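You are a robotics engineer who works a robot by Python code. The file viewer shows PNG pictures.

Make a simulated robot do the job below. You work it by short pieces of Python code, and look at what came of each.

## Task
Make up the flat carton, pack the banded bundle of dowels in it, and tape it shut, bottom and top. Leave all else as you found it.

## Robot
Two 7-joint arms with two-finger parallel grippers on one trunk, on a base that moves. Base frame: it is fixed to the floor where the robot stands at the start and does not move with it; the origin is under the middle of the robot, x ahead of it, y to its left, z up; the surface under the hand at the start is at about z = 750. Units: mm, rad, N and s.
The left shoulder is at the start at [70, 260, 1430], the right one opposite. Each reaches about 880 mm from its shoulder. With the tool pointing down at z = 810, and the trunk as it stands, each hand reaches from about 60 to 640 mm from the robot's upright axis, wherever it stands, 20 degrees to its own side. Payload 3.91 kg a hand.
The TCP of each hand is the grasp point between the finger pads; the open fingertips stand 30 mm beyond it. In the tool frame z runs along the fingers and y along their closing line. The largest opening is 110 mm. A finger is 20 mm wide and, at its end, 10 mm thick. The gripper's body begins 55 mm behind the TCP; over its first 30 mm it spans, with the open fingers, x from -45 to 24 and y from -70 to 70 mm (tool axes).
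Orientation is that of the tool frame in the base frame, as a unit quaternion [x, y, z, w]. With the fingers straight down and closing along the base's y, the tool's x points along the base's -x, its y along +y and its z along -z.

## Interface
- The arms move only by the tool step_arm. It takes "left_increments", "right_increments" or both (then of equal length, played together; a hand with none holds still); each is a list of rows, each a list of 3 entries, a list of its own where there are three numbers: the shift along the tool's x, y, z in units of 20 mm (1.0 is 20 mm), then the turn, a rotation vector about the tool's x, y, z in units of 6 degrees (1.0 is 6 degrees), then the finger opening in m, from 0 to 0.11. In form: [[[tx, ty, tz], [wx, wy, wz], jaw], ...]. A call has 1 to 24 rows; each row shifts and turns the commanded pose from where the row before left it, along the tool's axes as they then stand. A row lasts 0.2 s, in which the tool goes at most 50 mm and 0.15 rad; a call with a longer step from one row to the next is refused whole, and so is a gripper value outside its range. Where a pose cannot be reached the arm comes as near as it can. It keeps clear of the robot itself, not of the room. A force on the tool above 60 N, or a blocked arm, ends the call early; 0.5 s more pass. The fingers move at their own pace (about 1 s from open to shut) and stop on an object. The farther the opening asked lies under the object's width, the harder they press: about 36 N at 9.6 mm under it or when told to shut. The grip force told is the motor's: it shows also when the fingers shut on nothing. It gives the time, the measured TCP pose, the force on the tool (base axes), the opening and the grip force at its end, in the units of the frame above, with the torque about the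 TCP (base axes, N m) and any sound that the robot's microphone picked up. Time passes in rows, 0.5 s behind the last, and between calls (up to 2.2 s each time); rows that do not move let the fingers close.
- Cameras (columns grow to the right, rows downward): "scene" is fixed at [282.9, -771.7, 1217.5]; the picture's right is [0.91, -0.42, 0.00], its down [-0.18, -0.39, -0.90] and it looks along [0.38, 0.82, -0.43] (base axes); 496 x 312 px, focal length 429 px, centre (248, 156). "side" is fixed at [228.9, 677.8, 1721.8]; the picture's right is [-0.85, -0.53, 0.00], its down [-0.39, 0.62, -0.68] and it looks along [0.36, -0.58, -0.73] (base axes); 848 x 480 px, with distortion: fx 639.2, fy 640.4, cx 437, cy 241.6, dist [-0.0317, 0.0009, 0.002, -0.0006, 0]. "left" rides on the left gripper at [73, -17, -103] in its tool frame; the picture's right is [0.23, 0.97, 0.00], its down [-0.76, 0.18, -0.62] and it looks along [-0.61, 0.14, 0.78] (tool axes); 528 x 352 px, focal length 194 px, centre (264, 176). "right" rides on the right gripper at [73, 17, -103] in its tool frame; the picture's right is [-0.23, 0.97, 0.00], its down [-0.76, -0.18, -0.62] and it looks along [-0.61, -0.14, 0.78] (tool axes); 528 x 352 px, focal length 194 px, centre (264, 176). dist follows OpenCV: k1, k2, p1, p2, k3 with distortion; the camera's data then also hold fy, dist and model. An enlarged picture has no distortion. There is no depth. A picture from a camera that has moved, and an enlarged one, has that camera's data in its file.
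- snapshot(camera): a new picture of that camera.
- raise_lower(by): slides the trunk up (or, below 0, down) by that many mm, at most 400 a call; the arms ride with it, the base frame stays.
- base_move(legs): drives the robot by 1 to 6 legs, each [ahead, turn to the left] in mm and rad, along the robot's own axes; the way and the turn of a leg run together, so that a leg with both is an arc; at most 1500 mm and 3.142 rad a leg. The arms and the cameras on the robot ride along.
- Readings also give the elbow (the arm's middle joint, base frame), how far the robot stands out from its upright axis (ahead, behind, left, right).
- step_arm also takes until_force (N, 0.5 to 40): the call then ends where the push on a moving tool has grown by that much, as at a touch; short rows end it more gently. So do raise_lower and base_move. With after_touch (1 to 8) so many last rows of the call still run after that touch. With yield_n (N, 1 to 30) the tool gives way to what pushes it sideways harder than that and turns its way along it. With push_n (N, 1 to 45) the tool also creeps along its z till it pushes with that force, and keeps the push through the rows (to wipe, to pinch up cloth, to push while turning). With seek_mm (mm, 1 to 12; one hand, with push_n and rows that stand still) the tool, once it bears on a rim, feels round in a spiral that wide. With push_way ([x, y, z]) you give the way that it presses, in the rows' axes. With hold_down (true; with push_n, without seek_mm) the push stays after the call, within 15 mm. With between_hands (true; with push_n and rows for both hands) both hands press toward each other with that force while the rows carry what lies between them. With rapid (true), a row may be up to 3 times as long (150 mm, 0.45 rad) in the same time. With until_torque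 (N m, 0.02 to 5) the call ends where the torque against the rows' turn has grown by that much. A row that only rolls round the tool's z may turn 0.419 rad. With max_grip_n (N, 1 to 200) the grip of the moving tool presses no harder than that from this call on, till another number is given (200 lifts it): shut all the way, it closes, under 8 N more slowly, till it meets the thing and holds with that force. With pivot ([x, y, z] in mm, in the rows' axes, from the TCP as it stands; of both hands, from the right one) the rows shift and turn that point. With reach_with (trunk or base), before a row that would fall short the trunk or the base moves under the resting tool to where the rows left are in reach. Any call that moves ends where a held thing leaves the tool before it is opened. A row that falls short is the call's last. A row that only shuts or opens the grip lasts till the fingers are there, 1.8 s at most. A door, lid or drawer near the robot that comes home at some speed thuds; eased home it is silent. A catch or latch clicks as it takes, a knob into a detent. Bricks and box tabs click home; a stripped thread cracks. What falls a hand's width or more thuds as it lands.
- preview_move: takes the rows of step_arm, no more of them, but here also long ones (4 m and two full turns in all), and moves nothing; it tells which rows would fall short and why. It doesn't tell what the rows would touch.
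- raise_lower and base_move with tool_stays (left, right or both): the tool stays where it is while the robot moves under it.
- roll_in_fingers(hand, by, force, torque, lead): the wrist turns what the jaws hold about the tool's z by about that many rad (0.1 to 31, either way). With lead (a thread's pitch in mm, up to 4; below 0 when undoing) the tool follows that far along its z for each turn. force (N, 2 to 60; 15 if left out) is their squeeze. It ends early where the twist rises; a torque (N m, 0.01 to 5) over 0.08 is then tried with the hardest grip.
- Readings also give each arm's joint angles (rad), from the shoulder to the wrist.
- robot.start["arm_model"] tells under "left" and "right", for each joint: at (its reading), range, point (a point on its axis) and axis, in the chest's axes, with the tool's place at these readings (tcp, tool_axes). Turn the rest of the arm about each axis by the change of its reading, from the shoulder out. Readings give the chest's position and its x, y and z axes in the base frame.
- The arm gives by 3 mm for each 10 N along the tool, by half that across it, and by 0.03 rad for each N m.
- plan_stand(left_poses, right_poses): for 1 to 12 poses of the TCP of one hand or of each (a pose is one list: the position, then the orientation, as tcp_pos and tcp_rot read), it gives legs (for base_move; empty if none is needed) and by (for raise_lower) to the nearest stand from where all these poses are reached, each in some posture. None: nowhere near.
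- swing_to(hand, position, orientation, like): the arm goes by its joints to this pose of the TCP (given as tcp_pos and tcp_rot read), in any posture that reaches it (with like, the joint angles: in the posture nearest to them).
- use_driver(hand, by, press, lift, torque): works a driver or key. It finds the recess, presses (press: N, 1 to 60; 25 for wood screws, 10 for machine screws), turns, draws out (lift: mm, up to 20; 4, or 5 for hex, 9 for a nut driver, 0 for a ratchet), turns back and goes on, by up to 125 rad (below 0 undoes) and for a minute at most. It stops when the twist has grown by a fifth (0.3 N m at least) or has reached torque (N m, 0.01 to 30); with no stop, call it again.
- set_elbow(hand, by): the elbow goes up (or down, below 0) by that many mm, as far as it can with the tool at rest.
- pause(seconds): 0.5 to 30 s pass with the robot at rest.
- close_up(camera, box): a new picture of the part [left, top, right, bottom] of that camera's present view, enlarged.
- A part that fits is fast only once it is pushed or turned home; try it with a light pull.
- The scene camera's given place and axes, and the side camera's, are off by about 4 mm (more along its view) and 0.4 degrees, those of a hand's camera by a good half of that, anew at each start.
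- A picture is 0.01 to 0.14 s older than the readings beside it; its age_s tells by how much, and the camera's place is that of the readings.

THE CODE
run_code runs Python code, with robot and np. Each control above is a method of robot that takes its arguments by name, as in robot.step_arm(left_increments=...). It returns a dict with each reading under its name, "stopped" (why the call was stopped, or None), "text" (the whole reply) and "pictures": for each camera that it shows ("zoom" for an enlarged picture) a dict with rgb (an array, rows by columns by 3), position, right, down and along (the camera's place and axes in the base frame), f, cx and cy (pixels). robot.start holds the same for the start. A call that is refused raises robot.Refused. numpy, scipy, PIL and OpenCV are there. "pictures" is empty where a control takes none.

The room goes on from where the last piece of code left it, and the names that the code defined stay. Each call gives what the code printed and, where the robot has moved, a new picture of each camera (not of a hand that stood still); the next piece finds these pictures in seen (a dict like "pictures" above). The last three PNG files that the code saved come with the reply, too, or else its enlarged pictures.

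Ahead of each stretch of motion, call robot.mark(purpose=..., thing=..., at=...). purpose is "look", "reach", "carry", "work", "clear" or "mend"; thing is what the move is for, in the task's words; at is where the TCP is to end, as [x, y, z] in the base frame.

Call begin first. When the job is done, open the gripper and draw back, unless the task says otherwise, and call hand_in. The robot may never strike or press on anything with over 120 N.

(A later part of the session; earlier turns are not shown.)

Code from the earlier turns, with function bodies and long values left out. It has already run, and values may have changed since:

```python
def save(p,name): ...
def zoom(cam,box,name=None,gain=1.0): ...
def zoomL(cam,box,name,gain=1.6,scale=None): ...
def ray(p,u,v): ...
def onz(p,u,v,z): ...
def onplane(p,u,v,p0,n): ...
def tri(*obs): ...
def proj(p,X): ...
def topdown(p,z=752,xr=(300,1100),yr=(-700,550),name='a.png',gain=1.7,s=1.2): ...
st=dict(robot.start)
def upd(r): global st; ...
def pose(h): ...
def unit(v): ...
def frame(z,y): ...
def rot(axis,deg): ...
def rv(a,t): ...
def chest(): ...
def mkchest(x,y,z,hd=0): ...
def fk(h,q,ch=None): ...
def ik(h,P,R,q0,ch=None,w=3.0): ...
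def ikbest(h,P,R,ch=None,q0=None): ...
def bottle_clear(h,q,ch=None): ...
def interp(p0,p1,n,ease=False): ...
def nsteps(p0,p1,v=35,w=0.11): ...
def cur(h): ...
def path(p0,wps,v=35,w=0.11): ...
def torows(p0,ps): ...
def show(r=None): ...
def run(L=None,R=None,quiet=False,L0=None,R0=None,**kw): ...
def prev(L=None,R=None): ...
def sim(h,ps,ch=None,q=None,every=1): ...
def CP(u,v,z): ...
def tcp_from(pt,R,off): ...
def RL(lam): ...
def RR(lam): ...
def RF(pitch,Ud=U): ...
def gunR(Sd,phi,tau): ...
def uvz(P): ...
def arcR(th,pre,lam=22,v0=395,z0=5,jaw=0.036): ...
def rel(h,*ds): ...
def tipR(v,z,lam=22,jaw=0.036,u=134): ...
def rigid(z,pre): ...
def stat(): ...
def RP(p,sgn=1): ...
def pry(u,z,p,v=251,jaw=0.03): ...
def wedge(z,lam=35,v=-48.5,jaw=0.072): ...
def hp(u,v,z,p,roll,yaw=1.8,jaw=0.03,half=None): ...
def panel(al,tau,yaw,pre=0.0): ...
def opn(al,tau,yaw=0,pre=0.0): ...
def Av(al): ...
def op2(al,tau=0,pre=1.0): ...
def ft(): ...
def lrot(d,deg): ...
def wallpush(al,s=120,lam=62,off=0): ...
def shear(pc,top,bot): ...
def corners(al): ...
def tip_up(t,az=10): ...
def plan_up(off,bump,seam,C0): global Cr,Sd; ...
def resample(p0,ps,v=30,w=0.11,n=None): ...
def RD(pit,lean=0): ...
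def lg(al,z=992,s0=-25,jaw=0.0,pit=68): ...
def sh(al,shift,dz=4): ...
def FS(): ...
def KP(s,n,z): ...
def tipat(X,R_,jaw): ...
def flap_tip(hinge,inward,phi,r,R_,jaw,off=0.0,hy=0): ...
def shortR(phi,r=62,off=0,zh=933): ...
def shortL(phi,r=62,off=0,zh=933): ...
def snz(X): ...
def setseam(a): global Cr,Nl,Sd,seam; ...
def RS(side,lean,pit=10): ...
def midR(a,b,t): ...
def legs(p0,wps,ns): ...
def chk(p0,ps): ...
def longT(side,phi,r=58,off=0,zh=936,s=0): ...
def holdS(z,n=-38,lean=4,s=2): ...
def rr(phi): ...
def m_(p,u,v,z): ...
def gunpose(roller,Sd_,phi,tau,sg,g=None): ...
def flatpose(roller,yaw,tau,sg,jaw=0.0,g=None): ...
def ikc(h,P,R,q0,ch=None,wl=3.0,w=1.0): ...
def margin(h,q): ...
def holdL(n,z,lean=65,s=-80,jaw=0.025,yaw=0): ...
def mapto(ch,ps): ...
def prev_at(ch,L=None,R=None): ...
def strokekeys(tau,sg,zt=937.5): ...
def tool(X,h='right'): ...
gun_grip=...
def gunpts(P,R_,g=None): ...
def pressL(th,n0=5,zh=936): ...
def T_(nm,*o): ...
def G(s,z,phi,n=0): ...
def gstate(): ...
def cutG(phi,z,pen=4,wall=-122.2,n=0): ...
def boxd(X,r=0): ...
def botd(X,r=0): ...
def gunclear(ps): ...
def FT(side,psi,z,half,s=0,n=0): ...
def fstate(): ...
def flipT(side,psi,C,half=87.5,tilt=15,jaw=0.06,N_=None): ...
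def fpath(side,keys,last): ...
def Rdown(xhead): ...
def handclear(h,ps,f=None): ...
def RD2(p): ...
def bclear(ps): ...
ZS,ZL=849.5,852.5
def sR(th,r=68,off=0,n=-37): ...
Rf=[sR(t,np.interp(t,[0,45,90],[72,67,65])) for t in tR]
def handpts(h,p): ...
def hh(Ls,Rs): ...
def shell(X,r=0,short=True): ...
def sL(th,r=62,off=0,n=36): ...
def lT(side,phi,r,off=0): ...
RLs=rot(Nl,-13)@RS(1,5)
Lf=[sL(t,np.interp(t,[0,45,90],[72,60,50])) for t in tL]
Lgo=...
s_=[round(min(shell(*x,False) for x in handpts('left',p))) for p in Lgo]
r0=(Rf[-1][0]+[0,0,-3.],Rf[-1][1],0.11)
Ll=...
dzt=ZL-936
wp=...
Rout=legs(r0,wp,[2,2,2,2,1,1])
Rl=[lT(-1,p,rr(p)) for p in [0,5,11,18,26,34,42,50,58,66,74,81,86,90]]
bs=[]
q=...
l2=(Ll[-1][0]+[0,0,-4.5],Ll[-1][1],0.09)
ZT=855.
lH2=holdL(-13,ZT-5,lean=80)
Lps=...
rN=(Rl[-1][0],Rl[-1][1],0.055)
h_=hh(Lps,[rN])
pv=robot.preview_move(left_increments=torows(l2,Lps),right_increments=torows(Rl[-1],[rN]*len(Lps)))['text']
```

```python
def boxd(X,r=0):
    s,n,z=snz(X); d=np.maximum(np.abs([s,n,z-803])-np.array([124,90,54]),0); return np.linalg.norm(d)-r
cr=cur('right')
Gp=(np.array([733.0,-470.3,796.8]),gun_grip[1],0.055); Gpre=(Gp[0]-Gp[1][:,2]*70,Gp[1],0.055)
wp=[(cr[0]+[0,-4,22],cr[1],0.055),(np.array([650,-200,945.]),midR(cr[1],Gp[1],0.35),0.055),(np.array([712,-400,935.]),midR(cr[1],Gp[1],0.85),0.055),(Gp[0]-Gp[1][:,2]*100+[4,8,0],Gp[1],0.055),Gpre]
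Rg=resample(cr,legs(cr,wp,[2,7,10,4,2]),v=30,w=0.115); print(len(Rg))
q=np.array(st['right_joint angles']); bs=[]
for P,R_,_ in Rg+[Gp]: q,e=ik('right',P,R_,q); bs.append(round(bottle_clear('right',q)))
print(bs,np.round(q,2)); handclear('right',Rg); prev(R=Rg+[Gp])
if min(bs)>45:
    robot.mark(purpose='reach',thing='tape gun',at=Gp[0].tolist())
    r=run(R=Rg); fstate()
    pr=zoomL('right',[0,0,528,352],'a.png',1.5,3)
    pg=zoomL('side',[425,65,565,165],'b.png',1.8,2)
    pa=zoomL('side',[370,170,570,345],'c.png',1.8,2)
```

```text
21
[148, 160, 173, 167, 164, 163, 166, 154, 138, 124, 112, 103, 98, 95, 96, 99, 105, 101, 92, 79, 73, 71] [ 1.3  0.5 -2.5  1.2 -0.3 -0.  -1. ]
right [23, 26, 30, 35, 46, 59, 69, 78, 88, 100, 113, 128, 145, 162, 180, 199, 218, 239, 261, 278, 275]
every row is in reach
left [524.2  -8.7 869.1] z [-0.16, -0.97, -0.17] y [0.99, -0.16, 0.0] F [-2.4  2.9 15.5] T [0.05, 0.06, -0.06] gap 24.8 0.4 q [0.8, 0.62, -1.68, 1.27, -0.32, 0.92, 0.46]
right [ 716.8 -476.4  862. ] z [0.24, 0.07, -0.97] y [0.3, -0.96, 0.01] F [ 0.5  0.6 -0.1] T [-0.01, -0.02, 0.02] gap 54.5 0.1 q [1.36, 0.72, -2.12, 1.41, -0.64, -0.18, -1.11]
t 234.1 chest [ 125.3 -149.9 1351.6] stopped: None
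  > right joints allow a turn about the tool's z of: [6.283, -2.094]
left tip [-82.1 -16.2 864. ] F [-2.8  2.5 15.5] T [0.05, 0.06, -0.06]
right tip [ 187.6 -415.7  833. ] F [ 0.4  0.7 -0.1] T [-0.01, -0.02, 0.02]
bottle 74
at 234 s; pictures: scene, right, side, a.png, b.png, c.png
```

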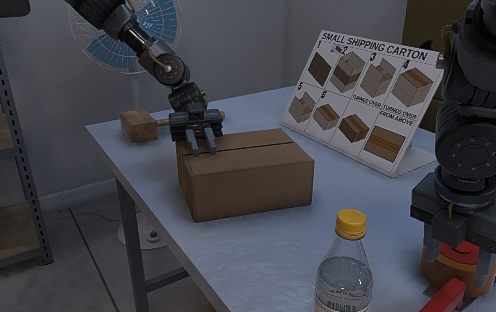

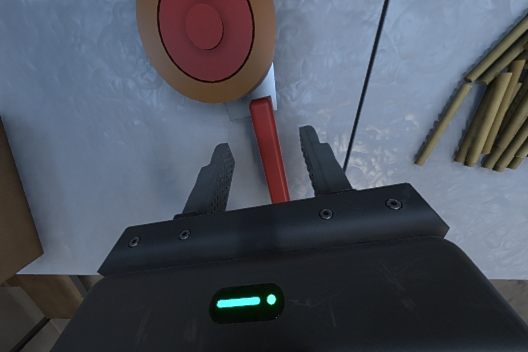

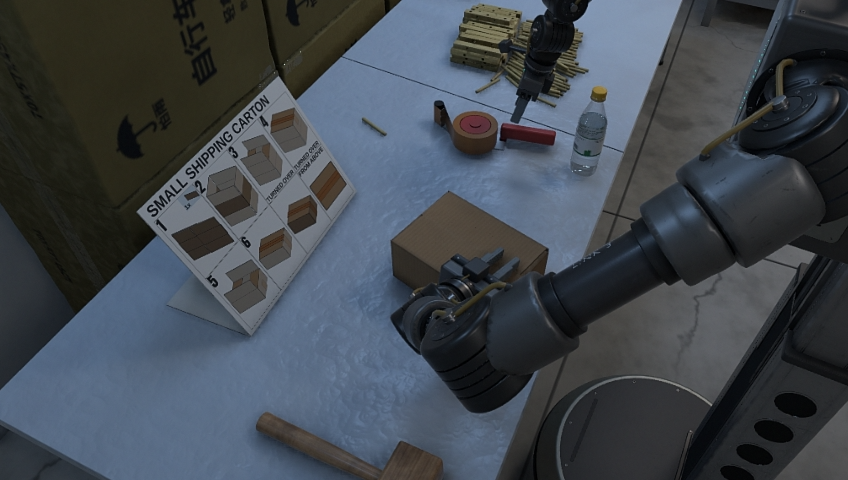

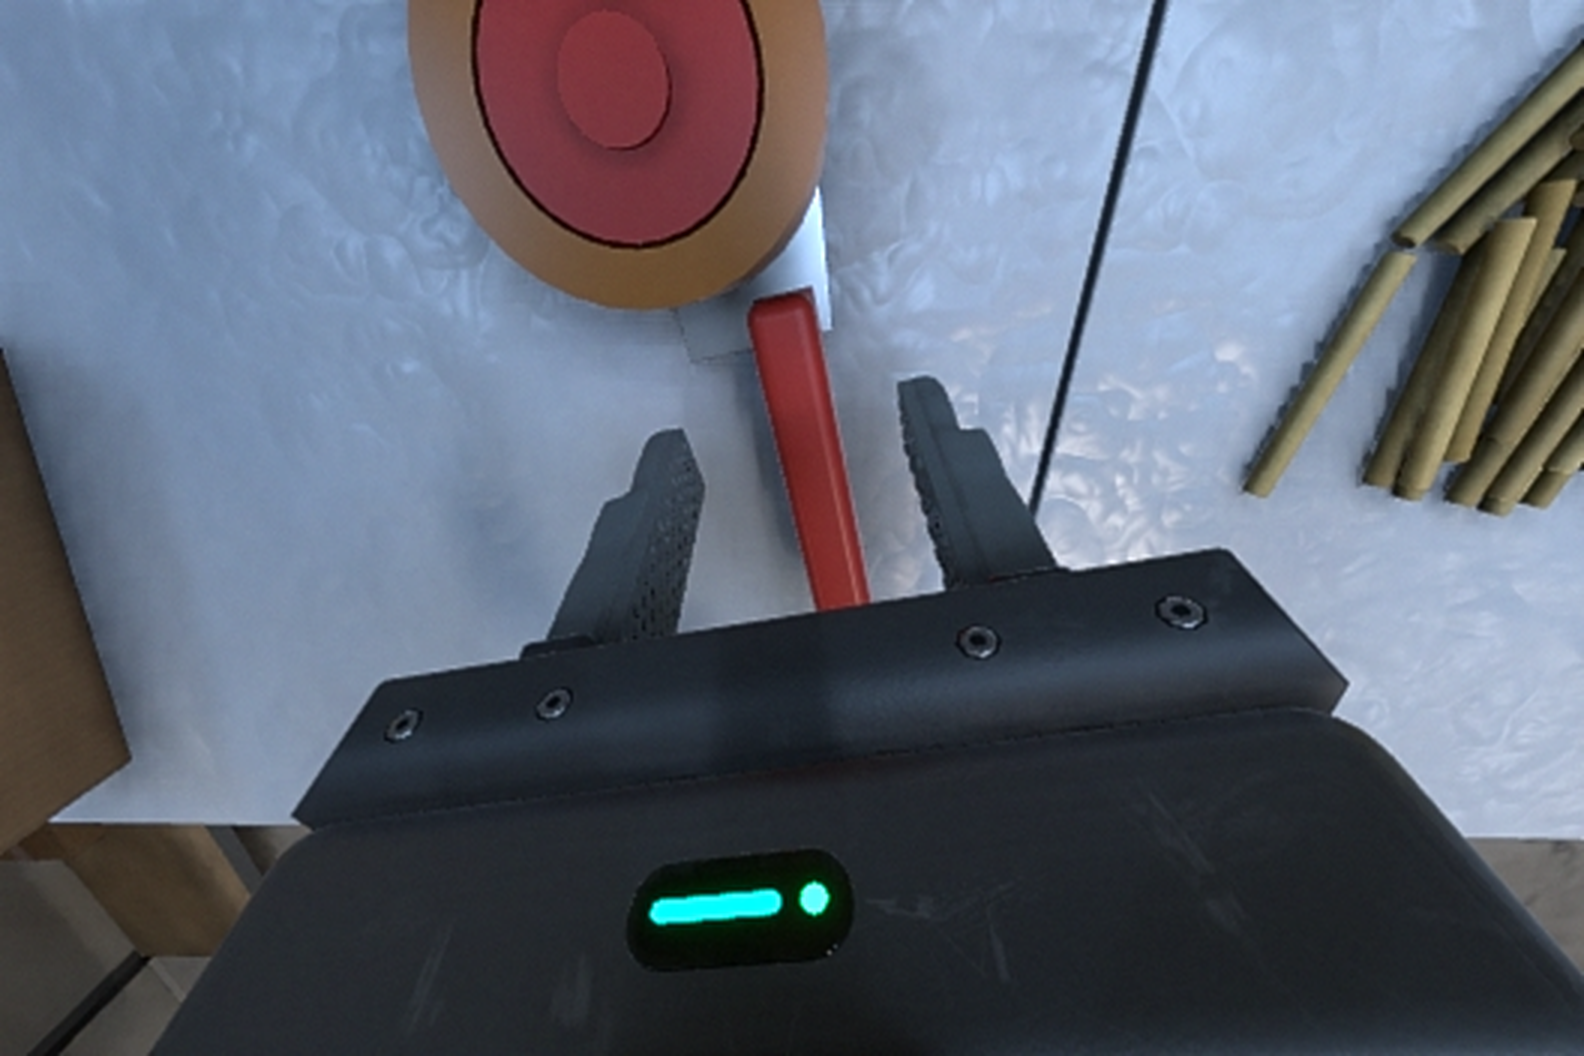

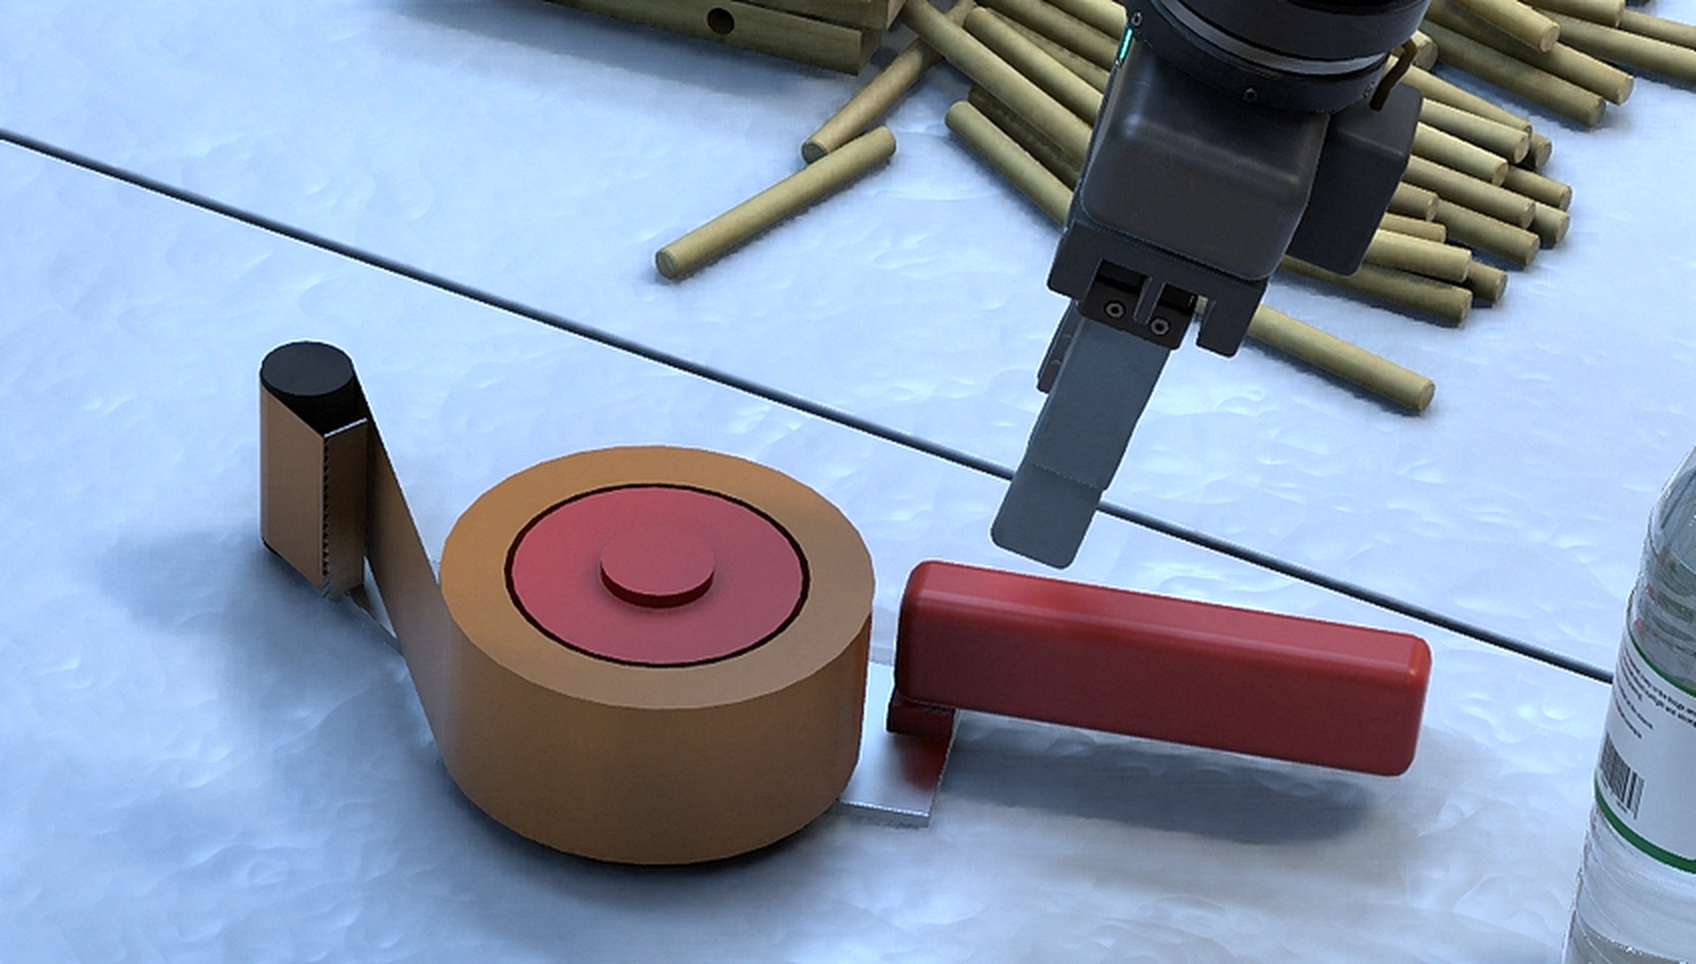

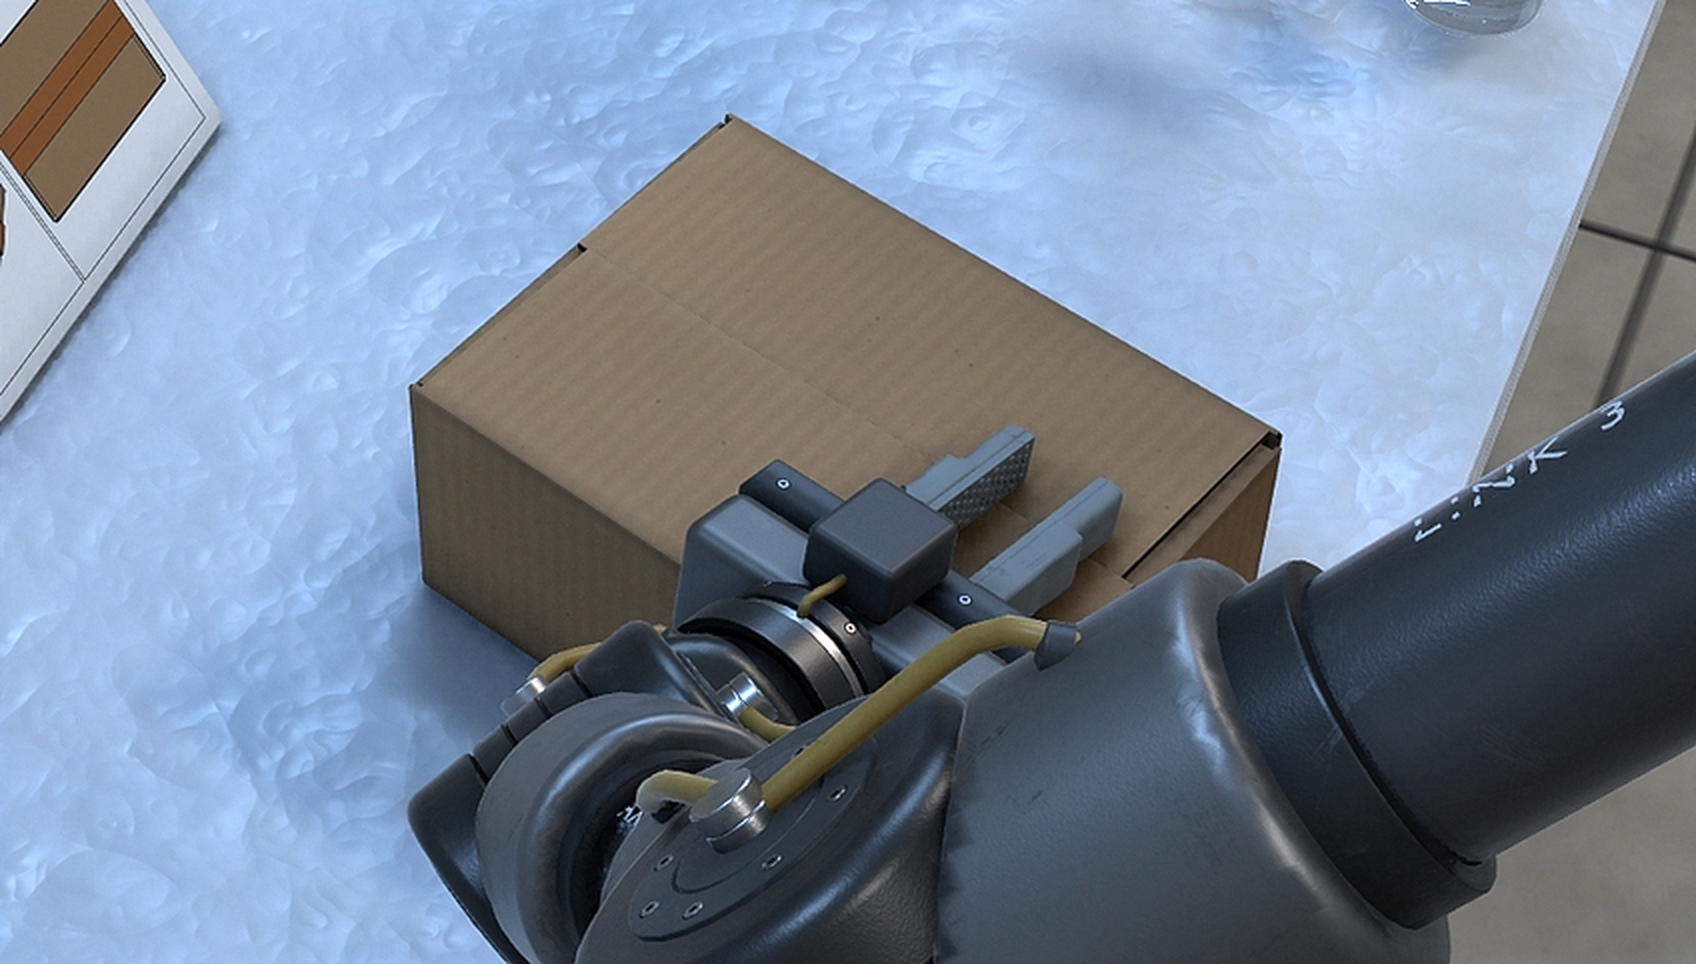

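```python
pb=zoomL('scene',[165,110,325,230],'b.png',1.8,3)
Gp=(np.array([733.6,-470.2,797.]),gun_grip[1],0.055)
r=run(R=interp(cur('right'),Gp,5,True),quiet=True)
if not r['stopped'] and np.linalg.norm(st['right_force'])<4:
    r=run(R=[(Gp[0],Gp[1],0.0)],R0=Gp); gun_grip2=cur('right')
    pr2=zoomL('right',[0,0,528,352],'a.png',1.5,2)
c0,Rc0=chest()
qs=np.array([[1.13,0.55,-2.1,1.01,-0.49,-0.06,-1.22],[1.02,0.08,-0.92,0.53,-0.92,0.51,0.36],[0.92,0.11,-0.8,0.72,-0.91,0.36,0.4],[0.87,0.16,-0.72,0.96,-0.92,0.2,0.49],[0.32,0.27,-0.83,1.9,-0.44,-0.35,-0.26],[0.13,0.24,-0.91,2.06,-0.31,-0.48,-0.45]])
print([round(bottle_clear('right',a+(b-a)*t,(np.r_[c0[:2],1345],Rc0))) for a,b in zip(qs[1:],qs[2:]) for t in (0,.25,.5,.75)])
for nm,u,v,z in [('far right',730,115,853),('near right',1280,436,853),('far left',412,386,853),('Rtip far',580,244,856),('Rtip near',1124,578,856)]: print('side',nm,m_(pa,u,v,z)[1])
P,R_=pose('left')
for sy,uv in [(1,(1021,430)),(-1,(1109,483))]:
    X=P+R_@np.array([-9,sy*16.5,29]); print('ltip model',snz(X),'seen',m_(pa,*uv,X[2])[1])
```

```text
left [524.3  -8.8 869.1] z [-0.16, -0.97, -0.17] y [0.99, -0.16, 0.0] F [-2.3  3.5 14.7] T [0.02, 0.08, -0.06] gap 24.8 0.8 q [0.8, 0.62, -1.68, 1.27, -0.32, 0.92, 0.46]
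right [ 733.5 -471.   797.5] z [0.25, 0.08, -0.96] y [0.3, -0.95, 0.0] F [ 0.8 -0.7  0.5] T [0.03, 0.15, -0.03] gap 22.1 36.1 q [1.22, 0.6, -2.12, 1.14, -0.53, -0.09, -1.18]
t 237.1 chest [ 125.1 -150.2 1351.5] stopped: None
  > left_mean force: [-2.69, 3.72, 15.05]
  > right_mean force: [-0.11, -0.09, 0.29]
  > right joints allow a turn about the tool's z of: [6.283, -2.094]
[150, 142, 134, 126, 118, 113, 109, 104, 100, 70, 59, 67, 96, 111, 127, 144]
side far right [124.4 -87.6 853. ]
side near right [-118.   -86.1  853. ]
side far left [118.3  87.5 853. ]
side Rtip far [118.9   1.  856. ]
side Rtip near [-116.1    1.2  856. ]
ltip model [-65.5 -16.9 873.1] seen [-60.6 -15.7 873.1]
ltip model [-98.5 -16.8 873. ] seen [-96.1 -15.7 873. ]
at 237 s; pictures: scene, right, side, b.png, a.png
```

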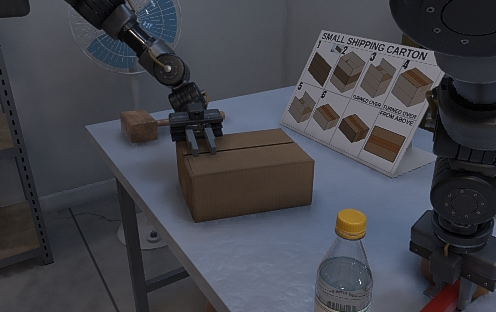

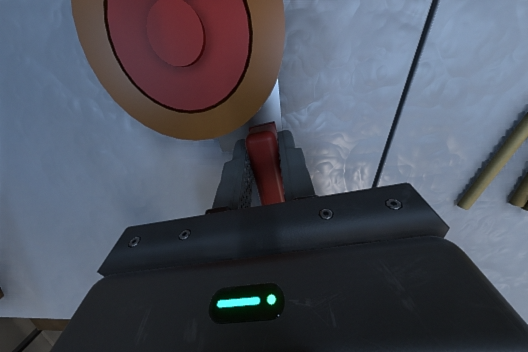

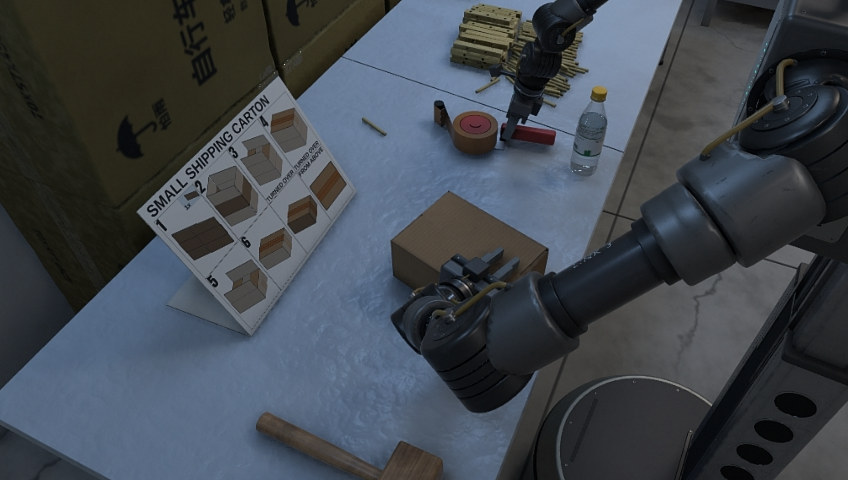

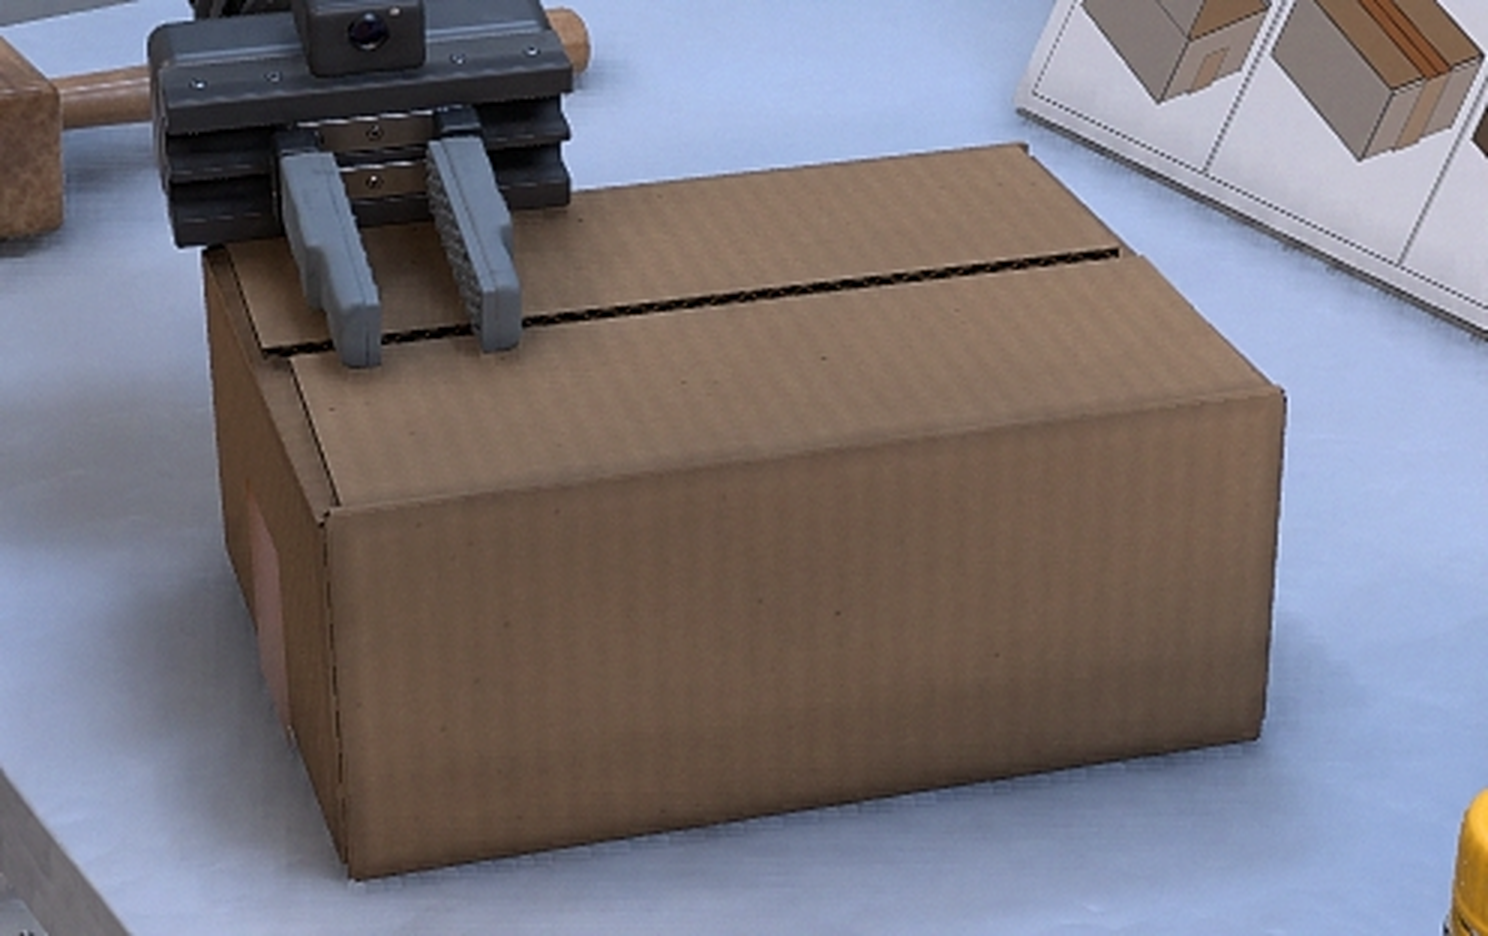

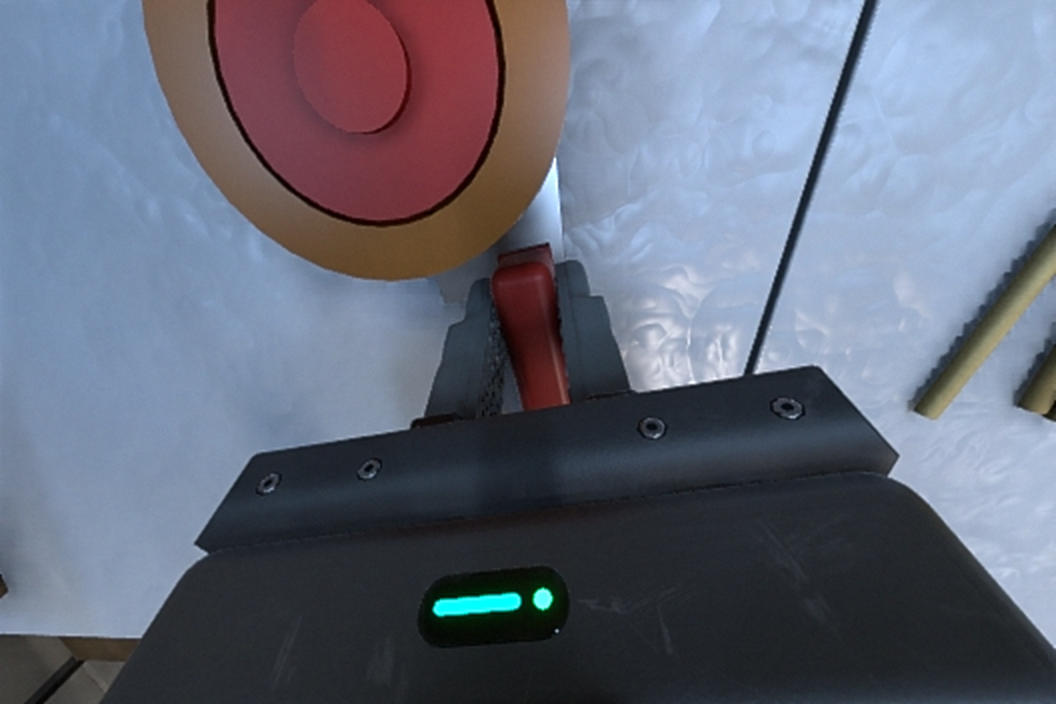

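```python
GA,GB=-188.,35.; DZT=-83.7
cr=cur('right'); G0=G(150,806,95); up=(cr[0]+[0,0,30],cr[1],0.)
wp=[(np.array([733,-452,880.]),midR(cr[1],G0[1],0.1),0.),(np.array([755,-320,975.]),midR(cr[1],G0[1],0.55),0.),(np.array([782,-190,995.]),midR(cr[1],G0[1],0.9),0.),G0]
Rcar=[(cr[0]+[0,0,8],cr[1],0.),up]+resample(up,legs(up,wp,[4,8,8,4]),n=21)
Rcar=Rcar[:-1]+interp(Rcar[-2],G0,2); chk(cr,Rcar)
def gclear(ps):
    o=[]
    for p in ps:
        g=gunpts(*p[:2]); cam=p[0]+p[1]@np.array([80,17,-112])
        pts=[(g['roller']-30*g['c'],13),(g['roller']+26*g['c'],13),(g['blade']-26*g['c'],2),(g['blade']+26*g['c'],2),(g['tail'],20),(cam,25)]+[(g['roll']+54*(np.cos(t)*g['a']+np.sin(t)*g['b'])+k*g['c'],2) for t in np.arange(0,6.28,.4) for k in(-30,25)]
        o.append([min(boxd(*x) for x in pts),min(botd(*x) for x in pts),min(x[0][2]-x[1]-750 for x in pts)])
    o=np.round(o).astype(int); print('box',o[:,0].tolist(),'\nbottle',o[:,1].tolist(),'\ntable',o[:,2].tolist()); return o
o=gclear(Rcar)
pv=robot.preview_move(right_increments=torows(cr,Rcar))['text']; print(pv)
if 'every row' in pv and o[:,0].min()>8 and o[:,1].min()>25 and o[2:,2].min()>15:
    robot.mark(purpose='carry',thing='tape gun',at=G0[0].tolist())
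    r=run(R=Rcar); gstate()
    pa=zoomL('side',[340,80,600,330],'a.png',1.7,2)
    pb=zoomL('scene',[240,70,400,210],'b.png',1.8,2)
    pr=zoomL('right',[0,0,528,352],'c.png',1.5,2)
```

```text
max step 34 mm 0.124 rad
box [234, 234, 228, 223, 213, 203, 195, 189, 183, 178, 174, 170, 166, 153, 137, 119, 100, 83, 57, 35, 27, 20, 16, 13] 
bottle [41, 41, 33, 30, 36, 51, 72, 95, 120, 144, 168, 194, 219, 234, 229, 224, 220, 217, 217, 222, 240, 262, 274, 286] 
table [-3, 19, 33, 46, 43, 40, 38, 35, 34, 33, 33, 34, 35, 31, 28, 27, 28, 30, 34, 39, 39, 41, 42, 43]
every row is in reach
left [524.4  -8.8 869. ] z [-0.16, -0.97, -0.17] y [0.99, -0.16, 0.0] F [-2.5  4.4 14.7] T [0.03, 0.06, 0.04] gap 24.8 0.3 q [0.8, 0.62, -1.68, 1.27, -0.32, 0.92, 0.46]
right [800.6 -80.8 991.2] z [0.12, 0.96, -0.26] y [-0.98, 0.15, 0.09] F [-0.6  0.7 -4.1] T [-0.09, 0.05, -0.03] gap 22.1 35.9 q [1.04, 0.06, -1.01, 0.47, -0.84, 0.59, 0.42]
t 242.5 chest [ 125.6 -150.1 1351.5] stopped: None
  > right joints allow a turn about the tool's z of: [2.793, -5.236]
roller [150.5   0.4 807.1] phi 95.2 c [0. 0.] F(s,n,z) [-0.7  0.6  0.4] Tc -0.04 gap 22.1 | left F [-3.2  4.  14.7] [-81.7  13.3 869. ]
at 243 s; pictures: scene, right, side, a.png, b.png, c.png
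```

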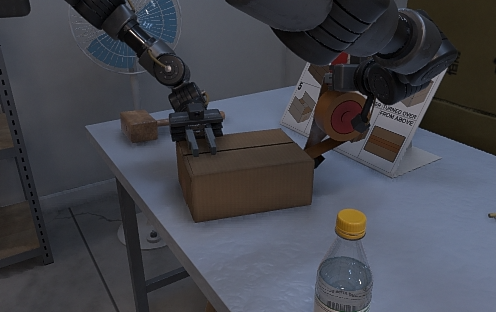

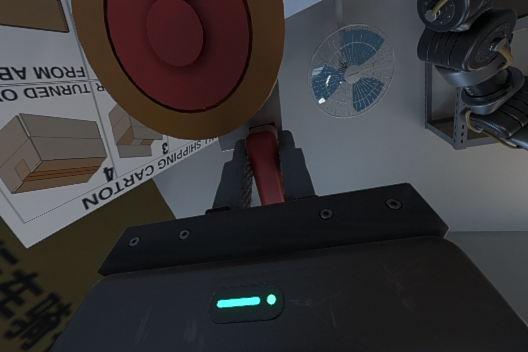

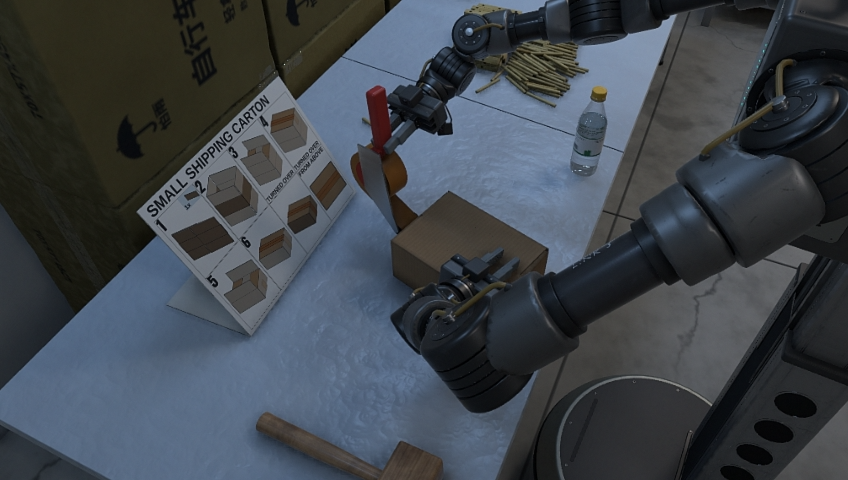

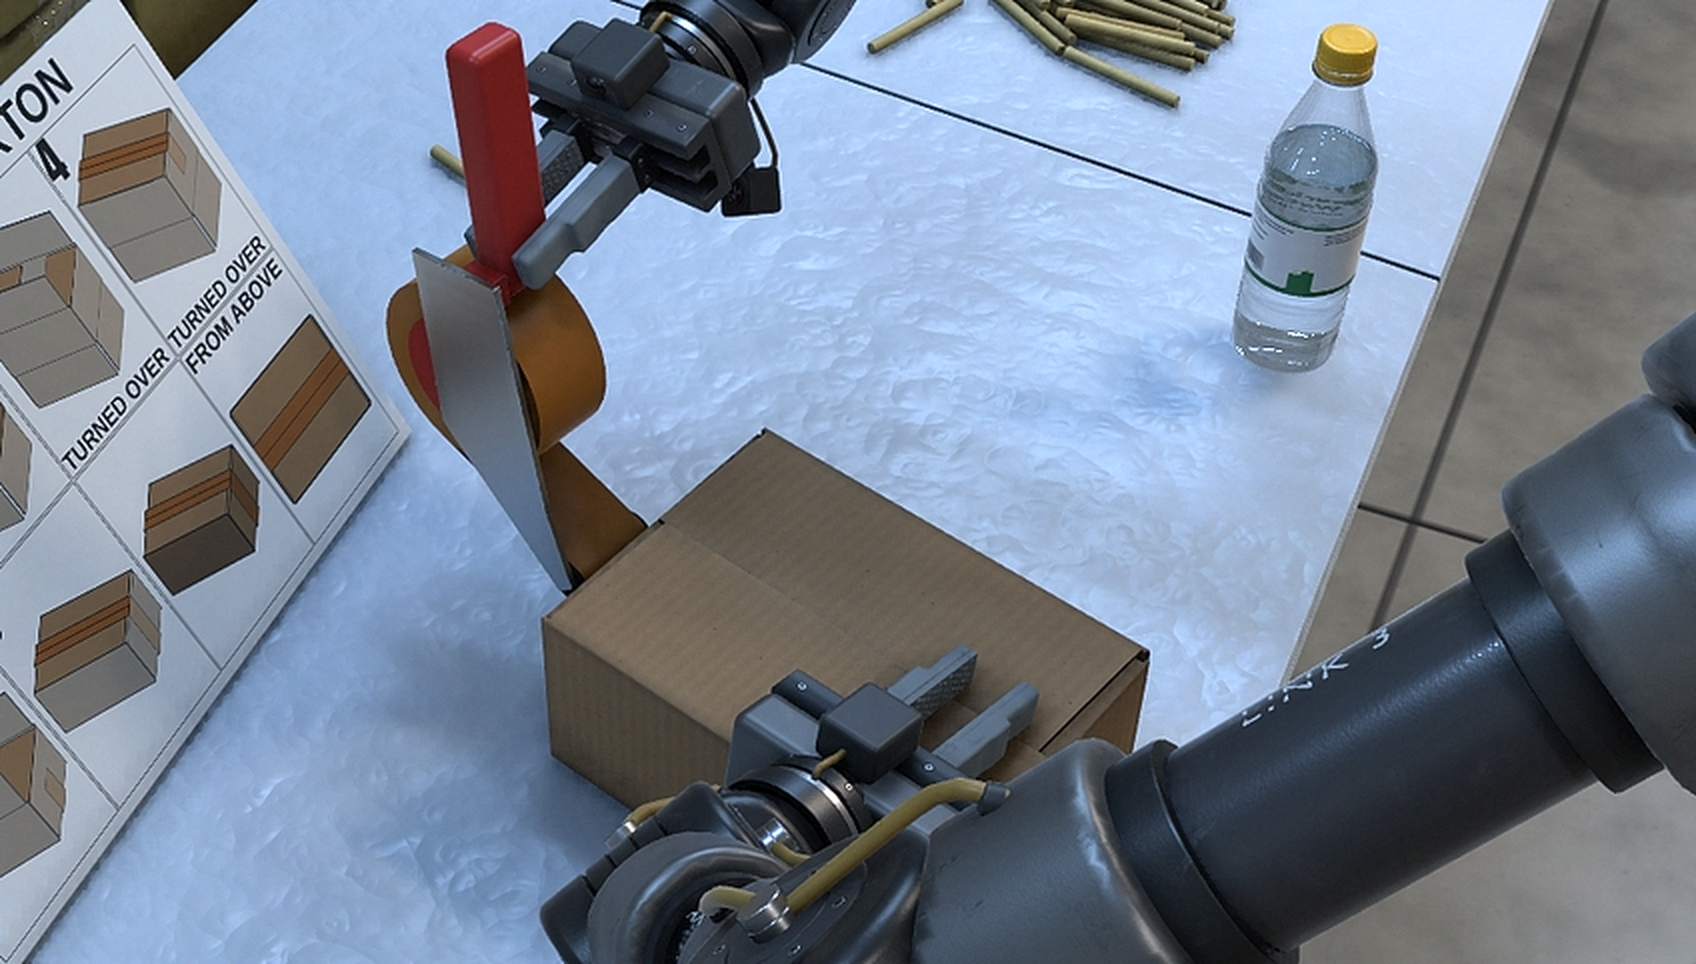

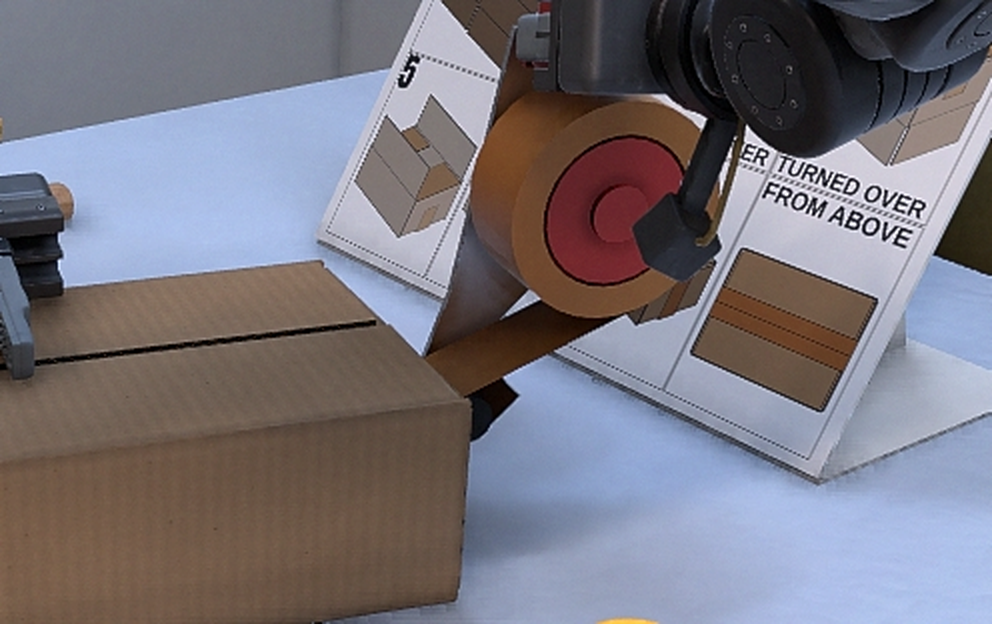

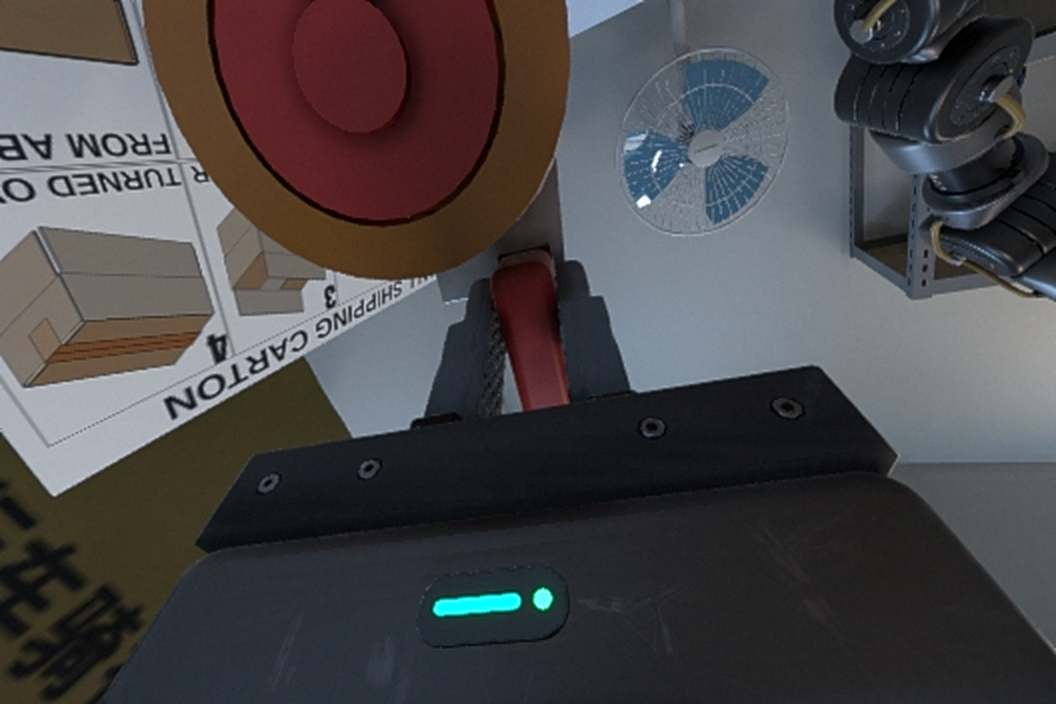

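```python
g=gunpts(*pose('right'))
for ab,uv in [((-184,22.7),(496,290)),((-184,78),(414,250))]:
    Xm=g['roller']+ab[0]*g['a']+ab[1]*g['b']-31*g['c']; print('plate corner model',snz(Xm),'seen',m_(pa,*uv,Xm[2])[1])
cr=cur('right'); g2=G(125.5,803,96)
lH2b=(lH2[0]+[0,0,-1.5],lH2[1],lH2[2])
robot.mark(purpose='work',thing='tape on the carton top',at=g2[0].tolist())
r=run(L=[lH2b],L0=lH2,R=legs(cr,[G(138,803,96),g2],[2,4]),quiet=True); gstate(); show(r)
```

```text
plate corner model [189.6  31.8 988.2] seen [188.1  36.1 988.2]
plate corner model [244.6  32.  983.3] seen [243.8  36.1 983.3]
roller [131.3   1.2 800.9] phi 94.7 c [-0. -0.] F(s,n,z) [ 3.6 -0.2  0.8] Tc 0.54 gap 22.1 | left F [-3.9  1.3 19.8] [-81.7  13.6 868.9]
left [524.4  -8.5 868.9] z [-0.16, -0.97, -0.17] y [0.99, -0.16, 0.0] F [-3.6  1.9 19.8] T [-0.05, 0.11, -0.01] gap 24.8 0.1 q [0.8, 0.62, -1.68, 1.26, -0.32, 0.93, 0.46]
right [779.9 -78.6 985.3] z [0.14, 0.96, -0.25] y [-0.98, 0.16, 0.08] F [ 3.5 -0.7 -3.7] T [-0.2, -0.51, 0.01] gap 22.1 35.7 q [0.92, 0.12, -0.87, 0.72, -0.86, 0.41, 0.42]
t 244.1 chest [ 125.  -151.5 1350.8] stopped: None
  > left joints allow a turn about the tool's z of: [4.189, -3.316]
  > right joints allow a turn about the tool's z of: [3.491, -5.061]
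at 244 s; pictures: scene, right, side
```

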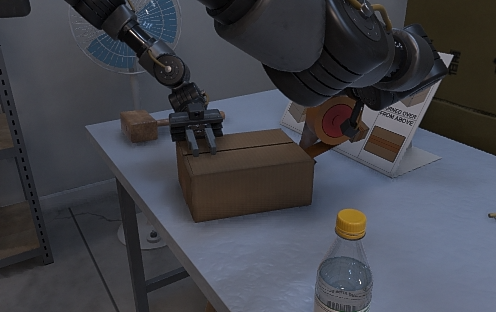

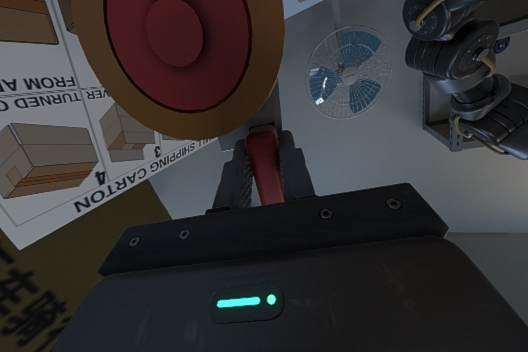

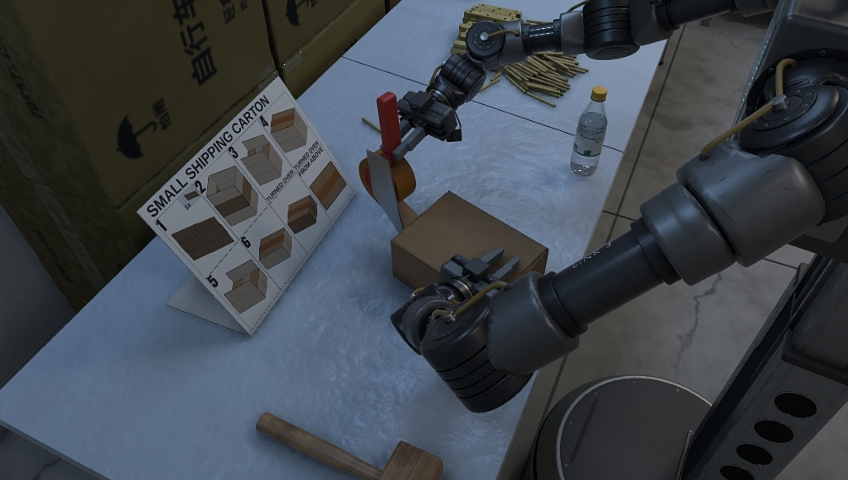

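```python
def Gt(s,z,phi,n=-2.5): return G(s,z+DZT,phi,n)
g3=Gt(125.3,925,95,-2)
keys=[(125.5,933,91),(123.5,939,84),(121,942.5,76),(118,945,67),(114,947,59),(107,947.5,52),(95,947,47),(78,946,45)]
ps=interp(g2,g3,6)+resample(g3,legs(g3,[Gt(*k) for k in keys],[3]*8),v=16,w=0.075); print(len(ps)); chk(g2,ps)
q=np.array(st['right_joint angles']); bs=[]
for P,R_,_ in ps: q,e=ik('right',P,R_,q); bs.append(round(bottle_clear('right',q)))
print(bs)
if min(bs)>35:
    r=run(R=ps,R0=g2,quiet=True); gstate(); show(r); g4=ps[-1]
    pb=zoomL('scene',[220,70,360,190],'b.png',1.9,2)
    pa=zoomL('side',[370,120,590,290],'a.png',1.7,2)
```

```text
20
max step 16 mm 0.073 rad
[120, 118, 116, 114, 113, 112, 99, 89, 81, 76, 72, 70, 68, 67, 66, 67, 70, 74, 79, 87]
roller [ 78.8  -0.6 864.4] phi 44.3 c [-0. -0.] F(s,n,z) [ 0.6 -0.4  5.2] Tc 0.28 gap 22.1 | left F [-1.9  1.2 16. ] [-80.6  13.  869. ]
left [525.5  -9.2 869. ] z [-0.16, -0.97, -0.17] y [0.99, -0.16, 0.0] F [-1.7  1.5 16. ] T [-0.13, 0.09, 0.03] gap 24.8 0.1 q [0.8, 0.61, -1.68, 1.26, -0.32, 0.94, 0.46]
right [ 569.5  -46.9 1020.7] z [0.34, 0.93, -0.17] y [-0.69, 0.12, -0.72] F [ 0.5 -0.5  0.7] T [0.02, -0.29, 0.02] gap 22.1 35.9 q [0.37, 0.33, -0.94, 1.88, -0.34, -0.29, -0.25]
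t 248.5 chest [ 124.8 -152.9 1352.4] stopped: None
  > right joints allow a turn about the tool's z of: [3.491, -2.967]
  > heard: rip, rip, rip
at 249 s; pictures: scene, right, side, b.png, a.png
```

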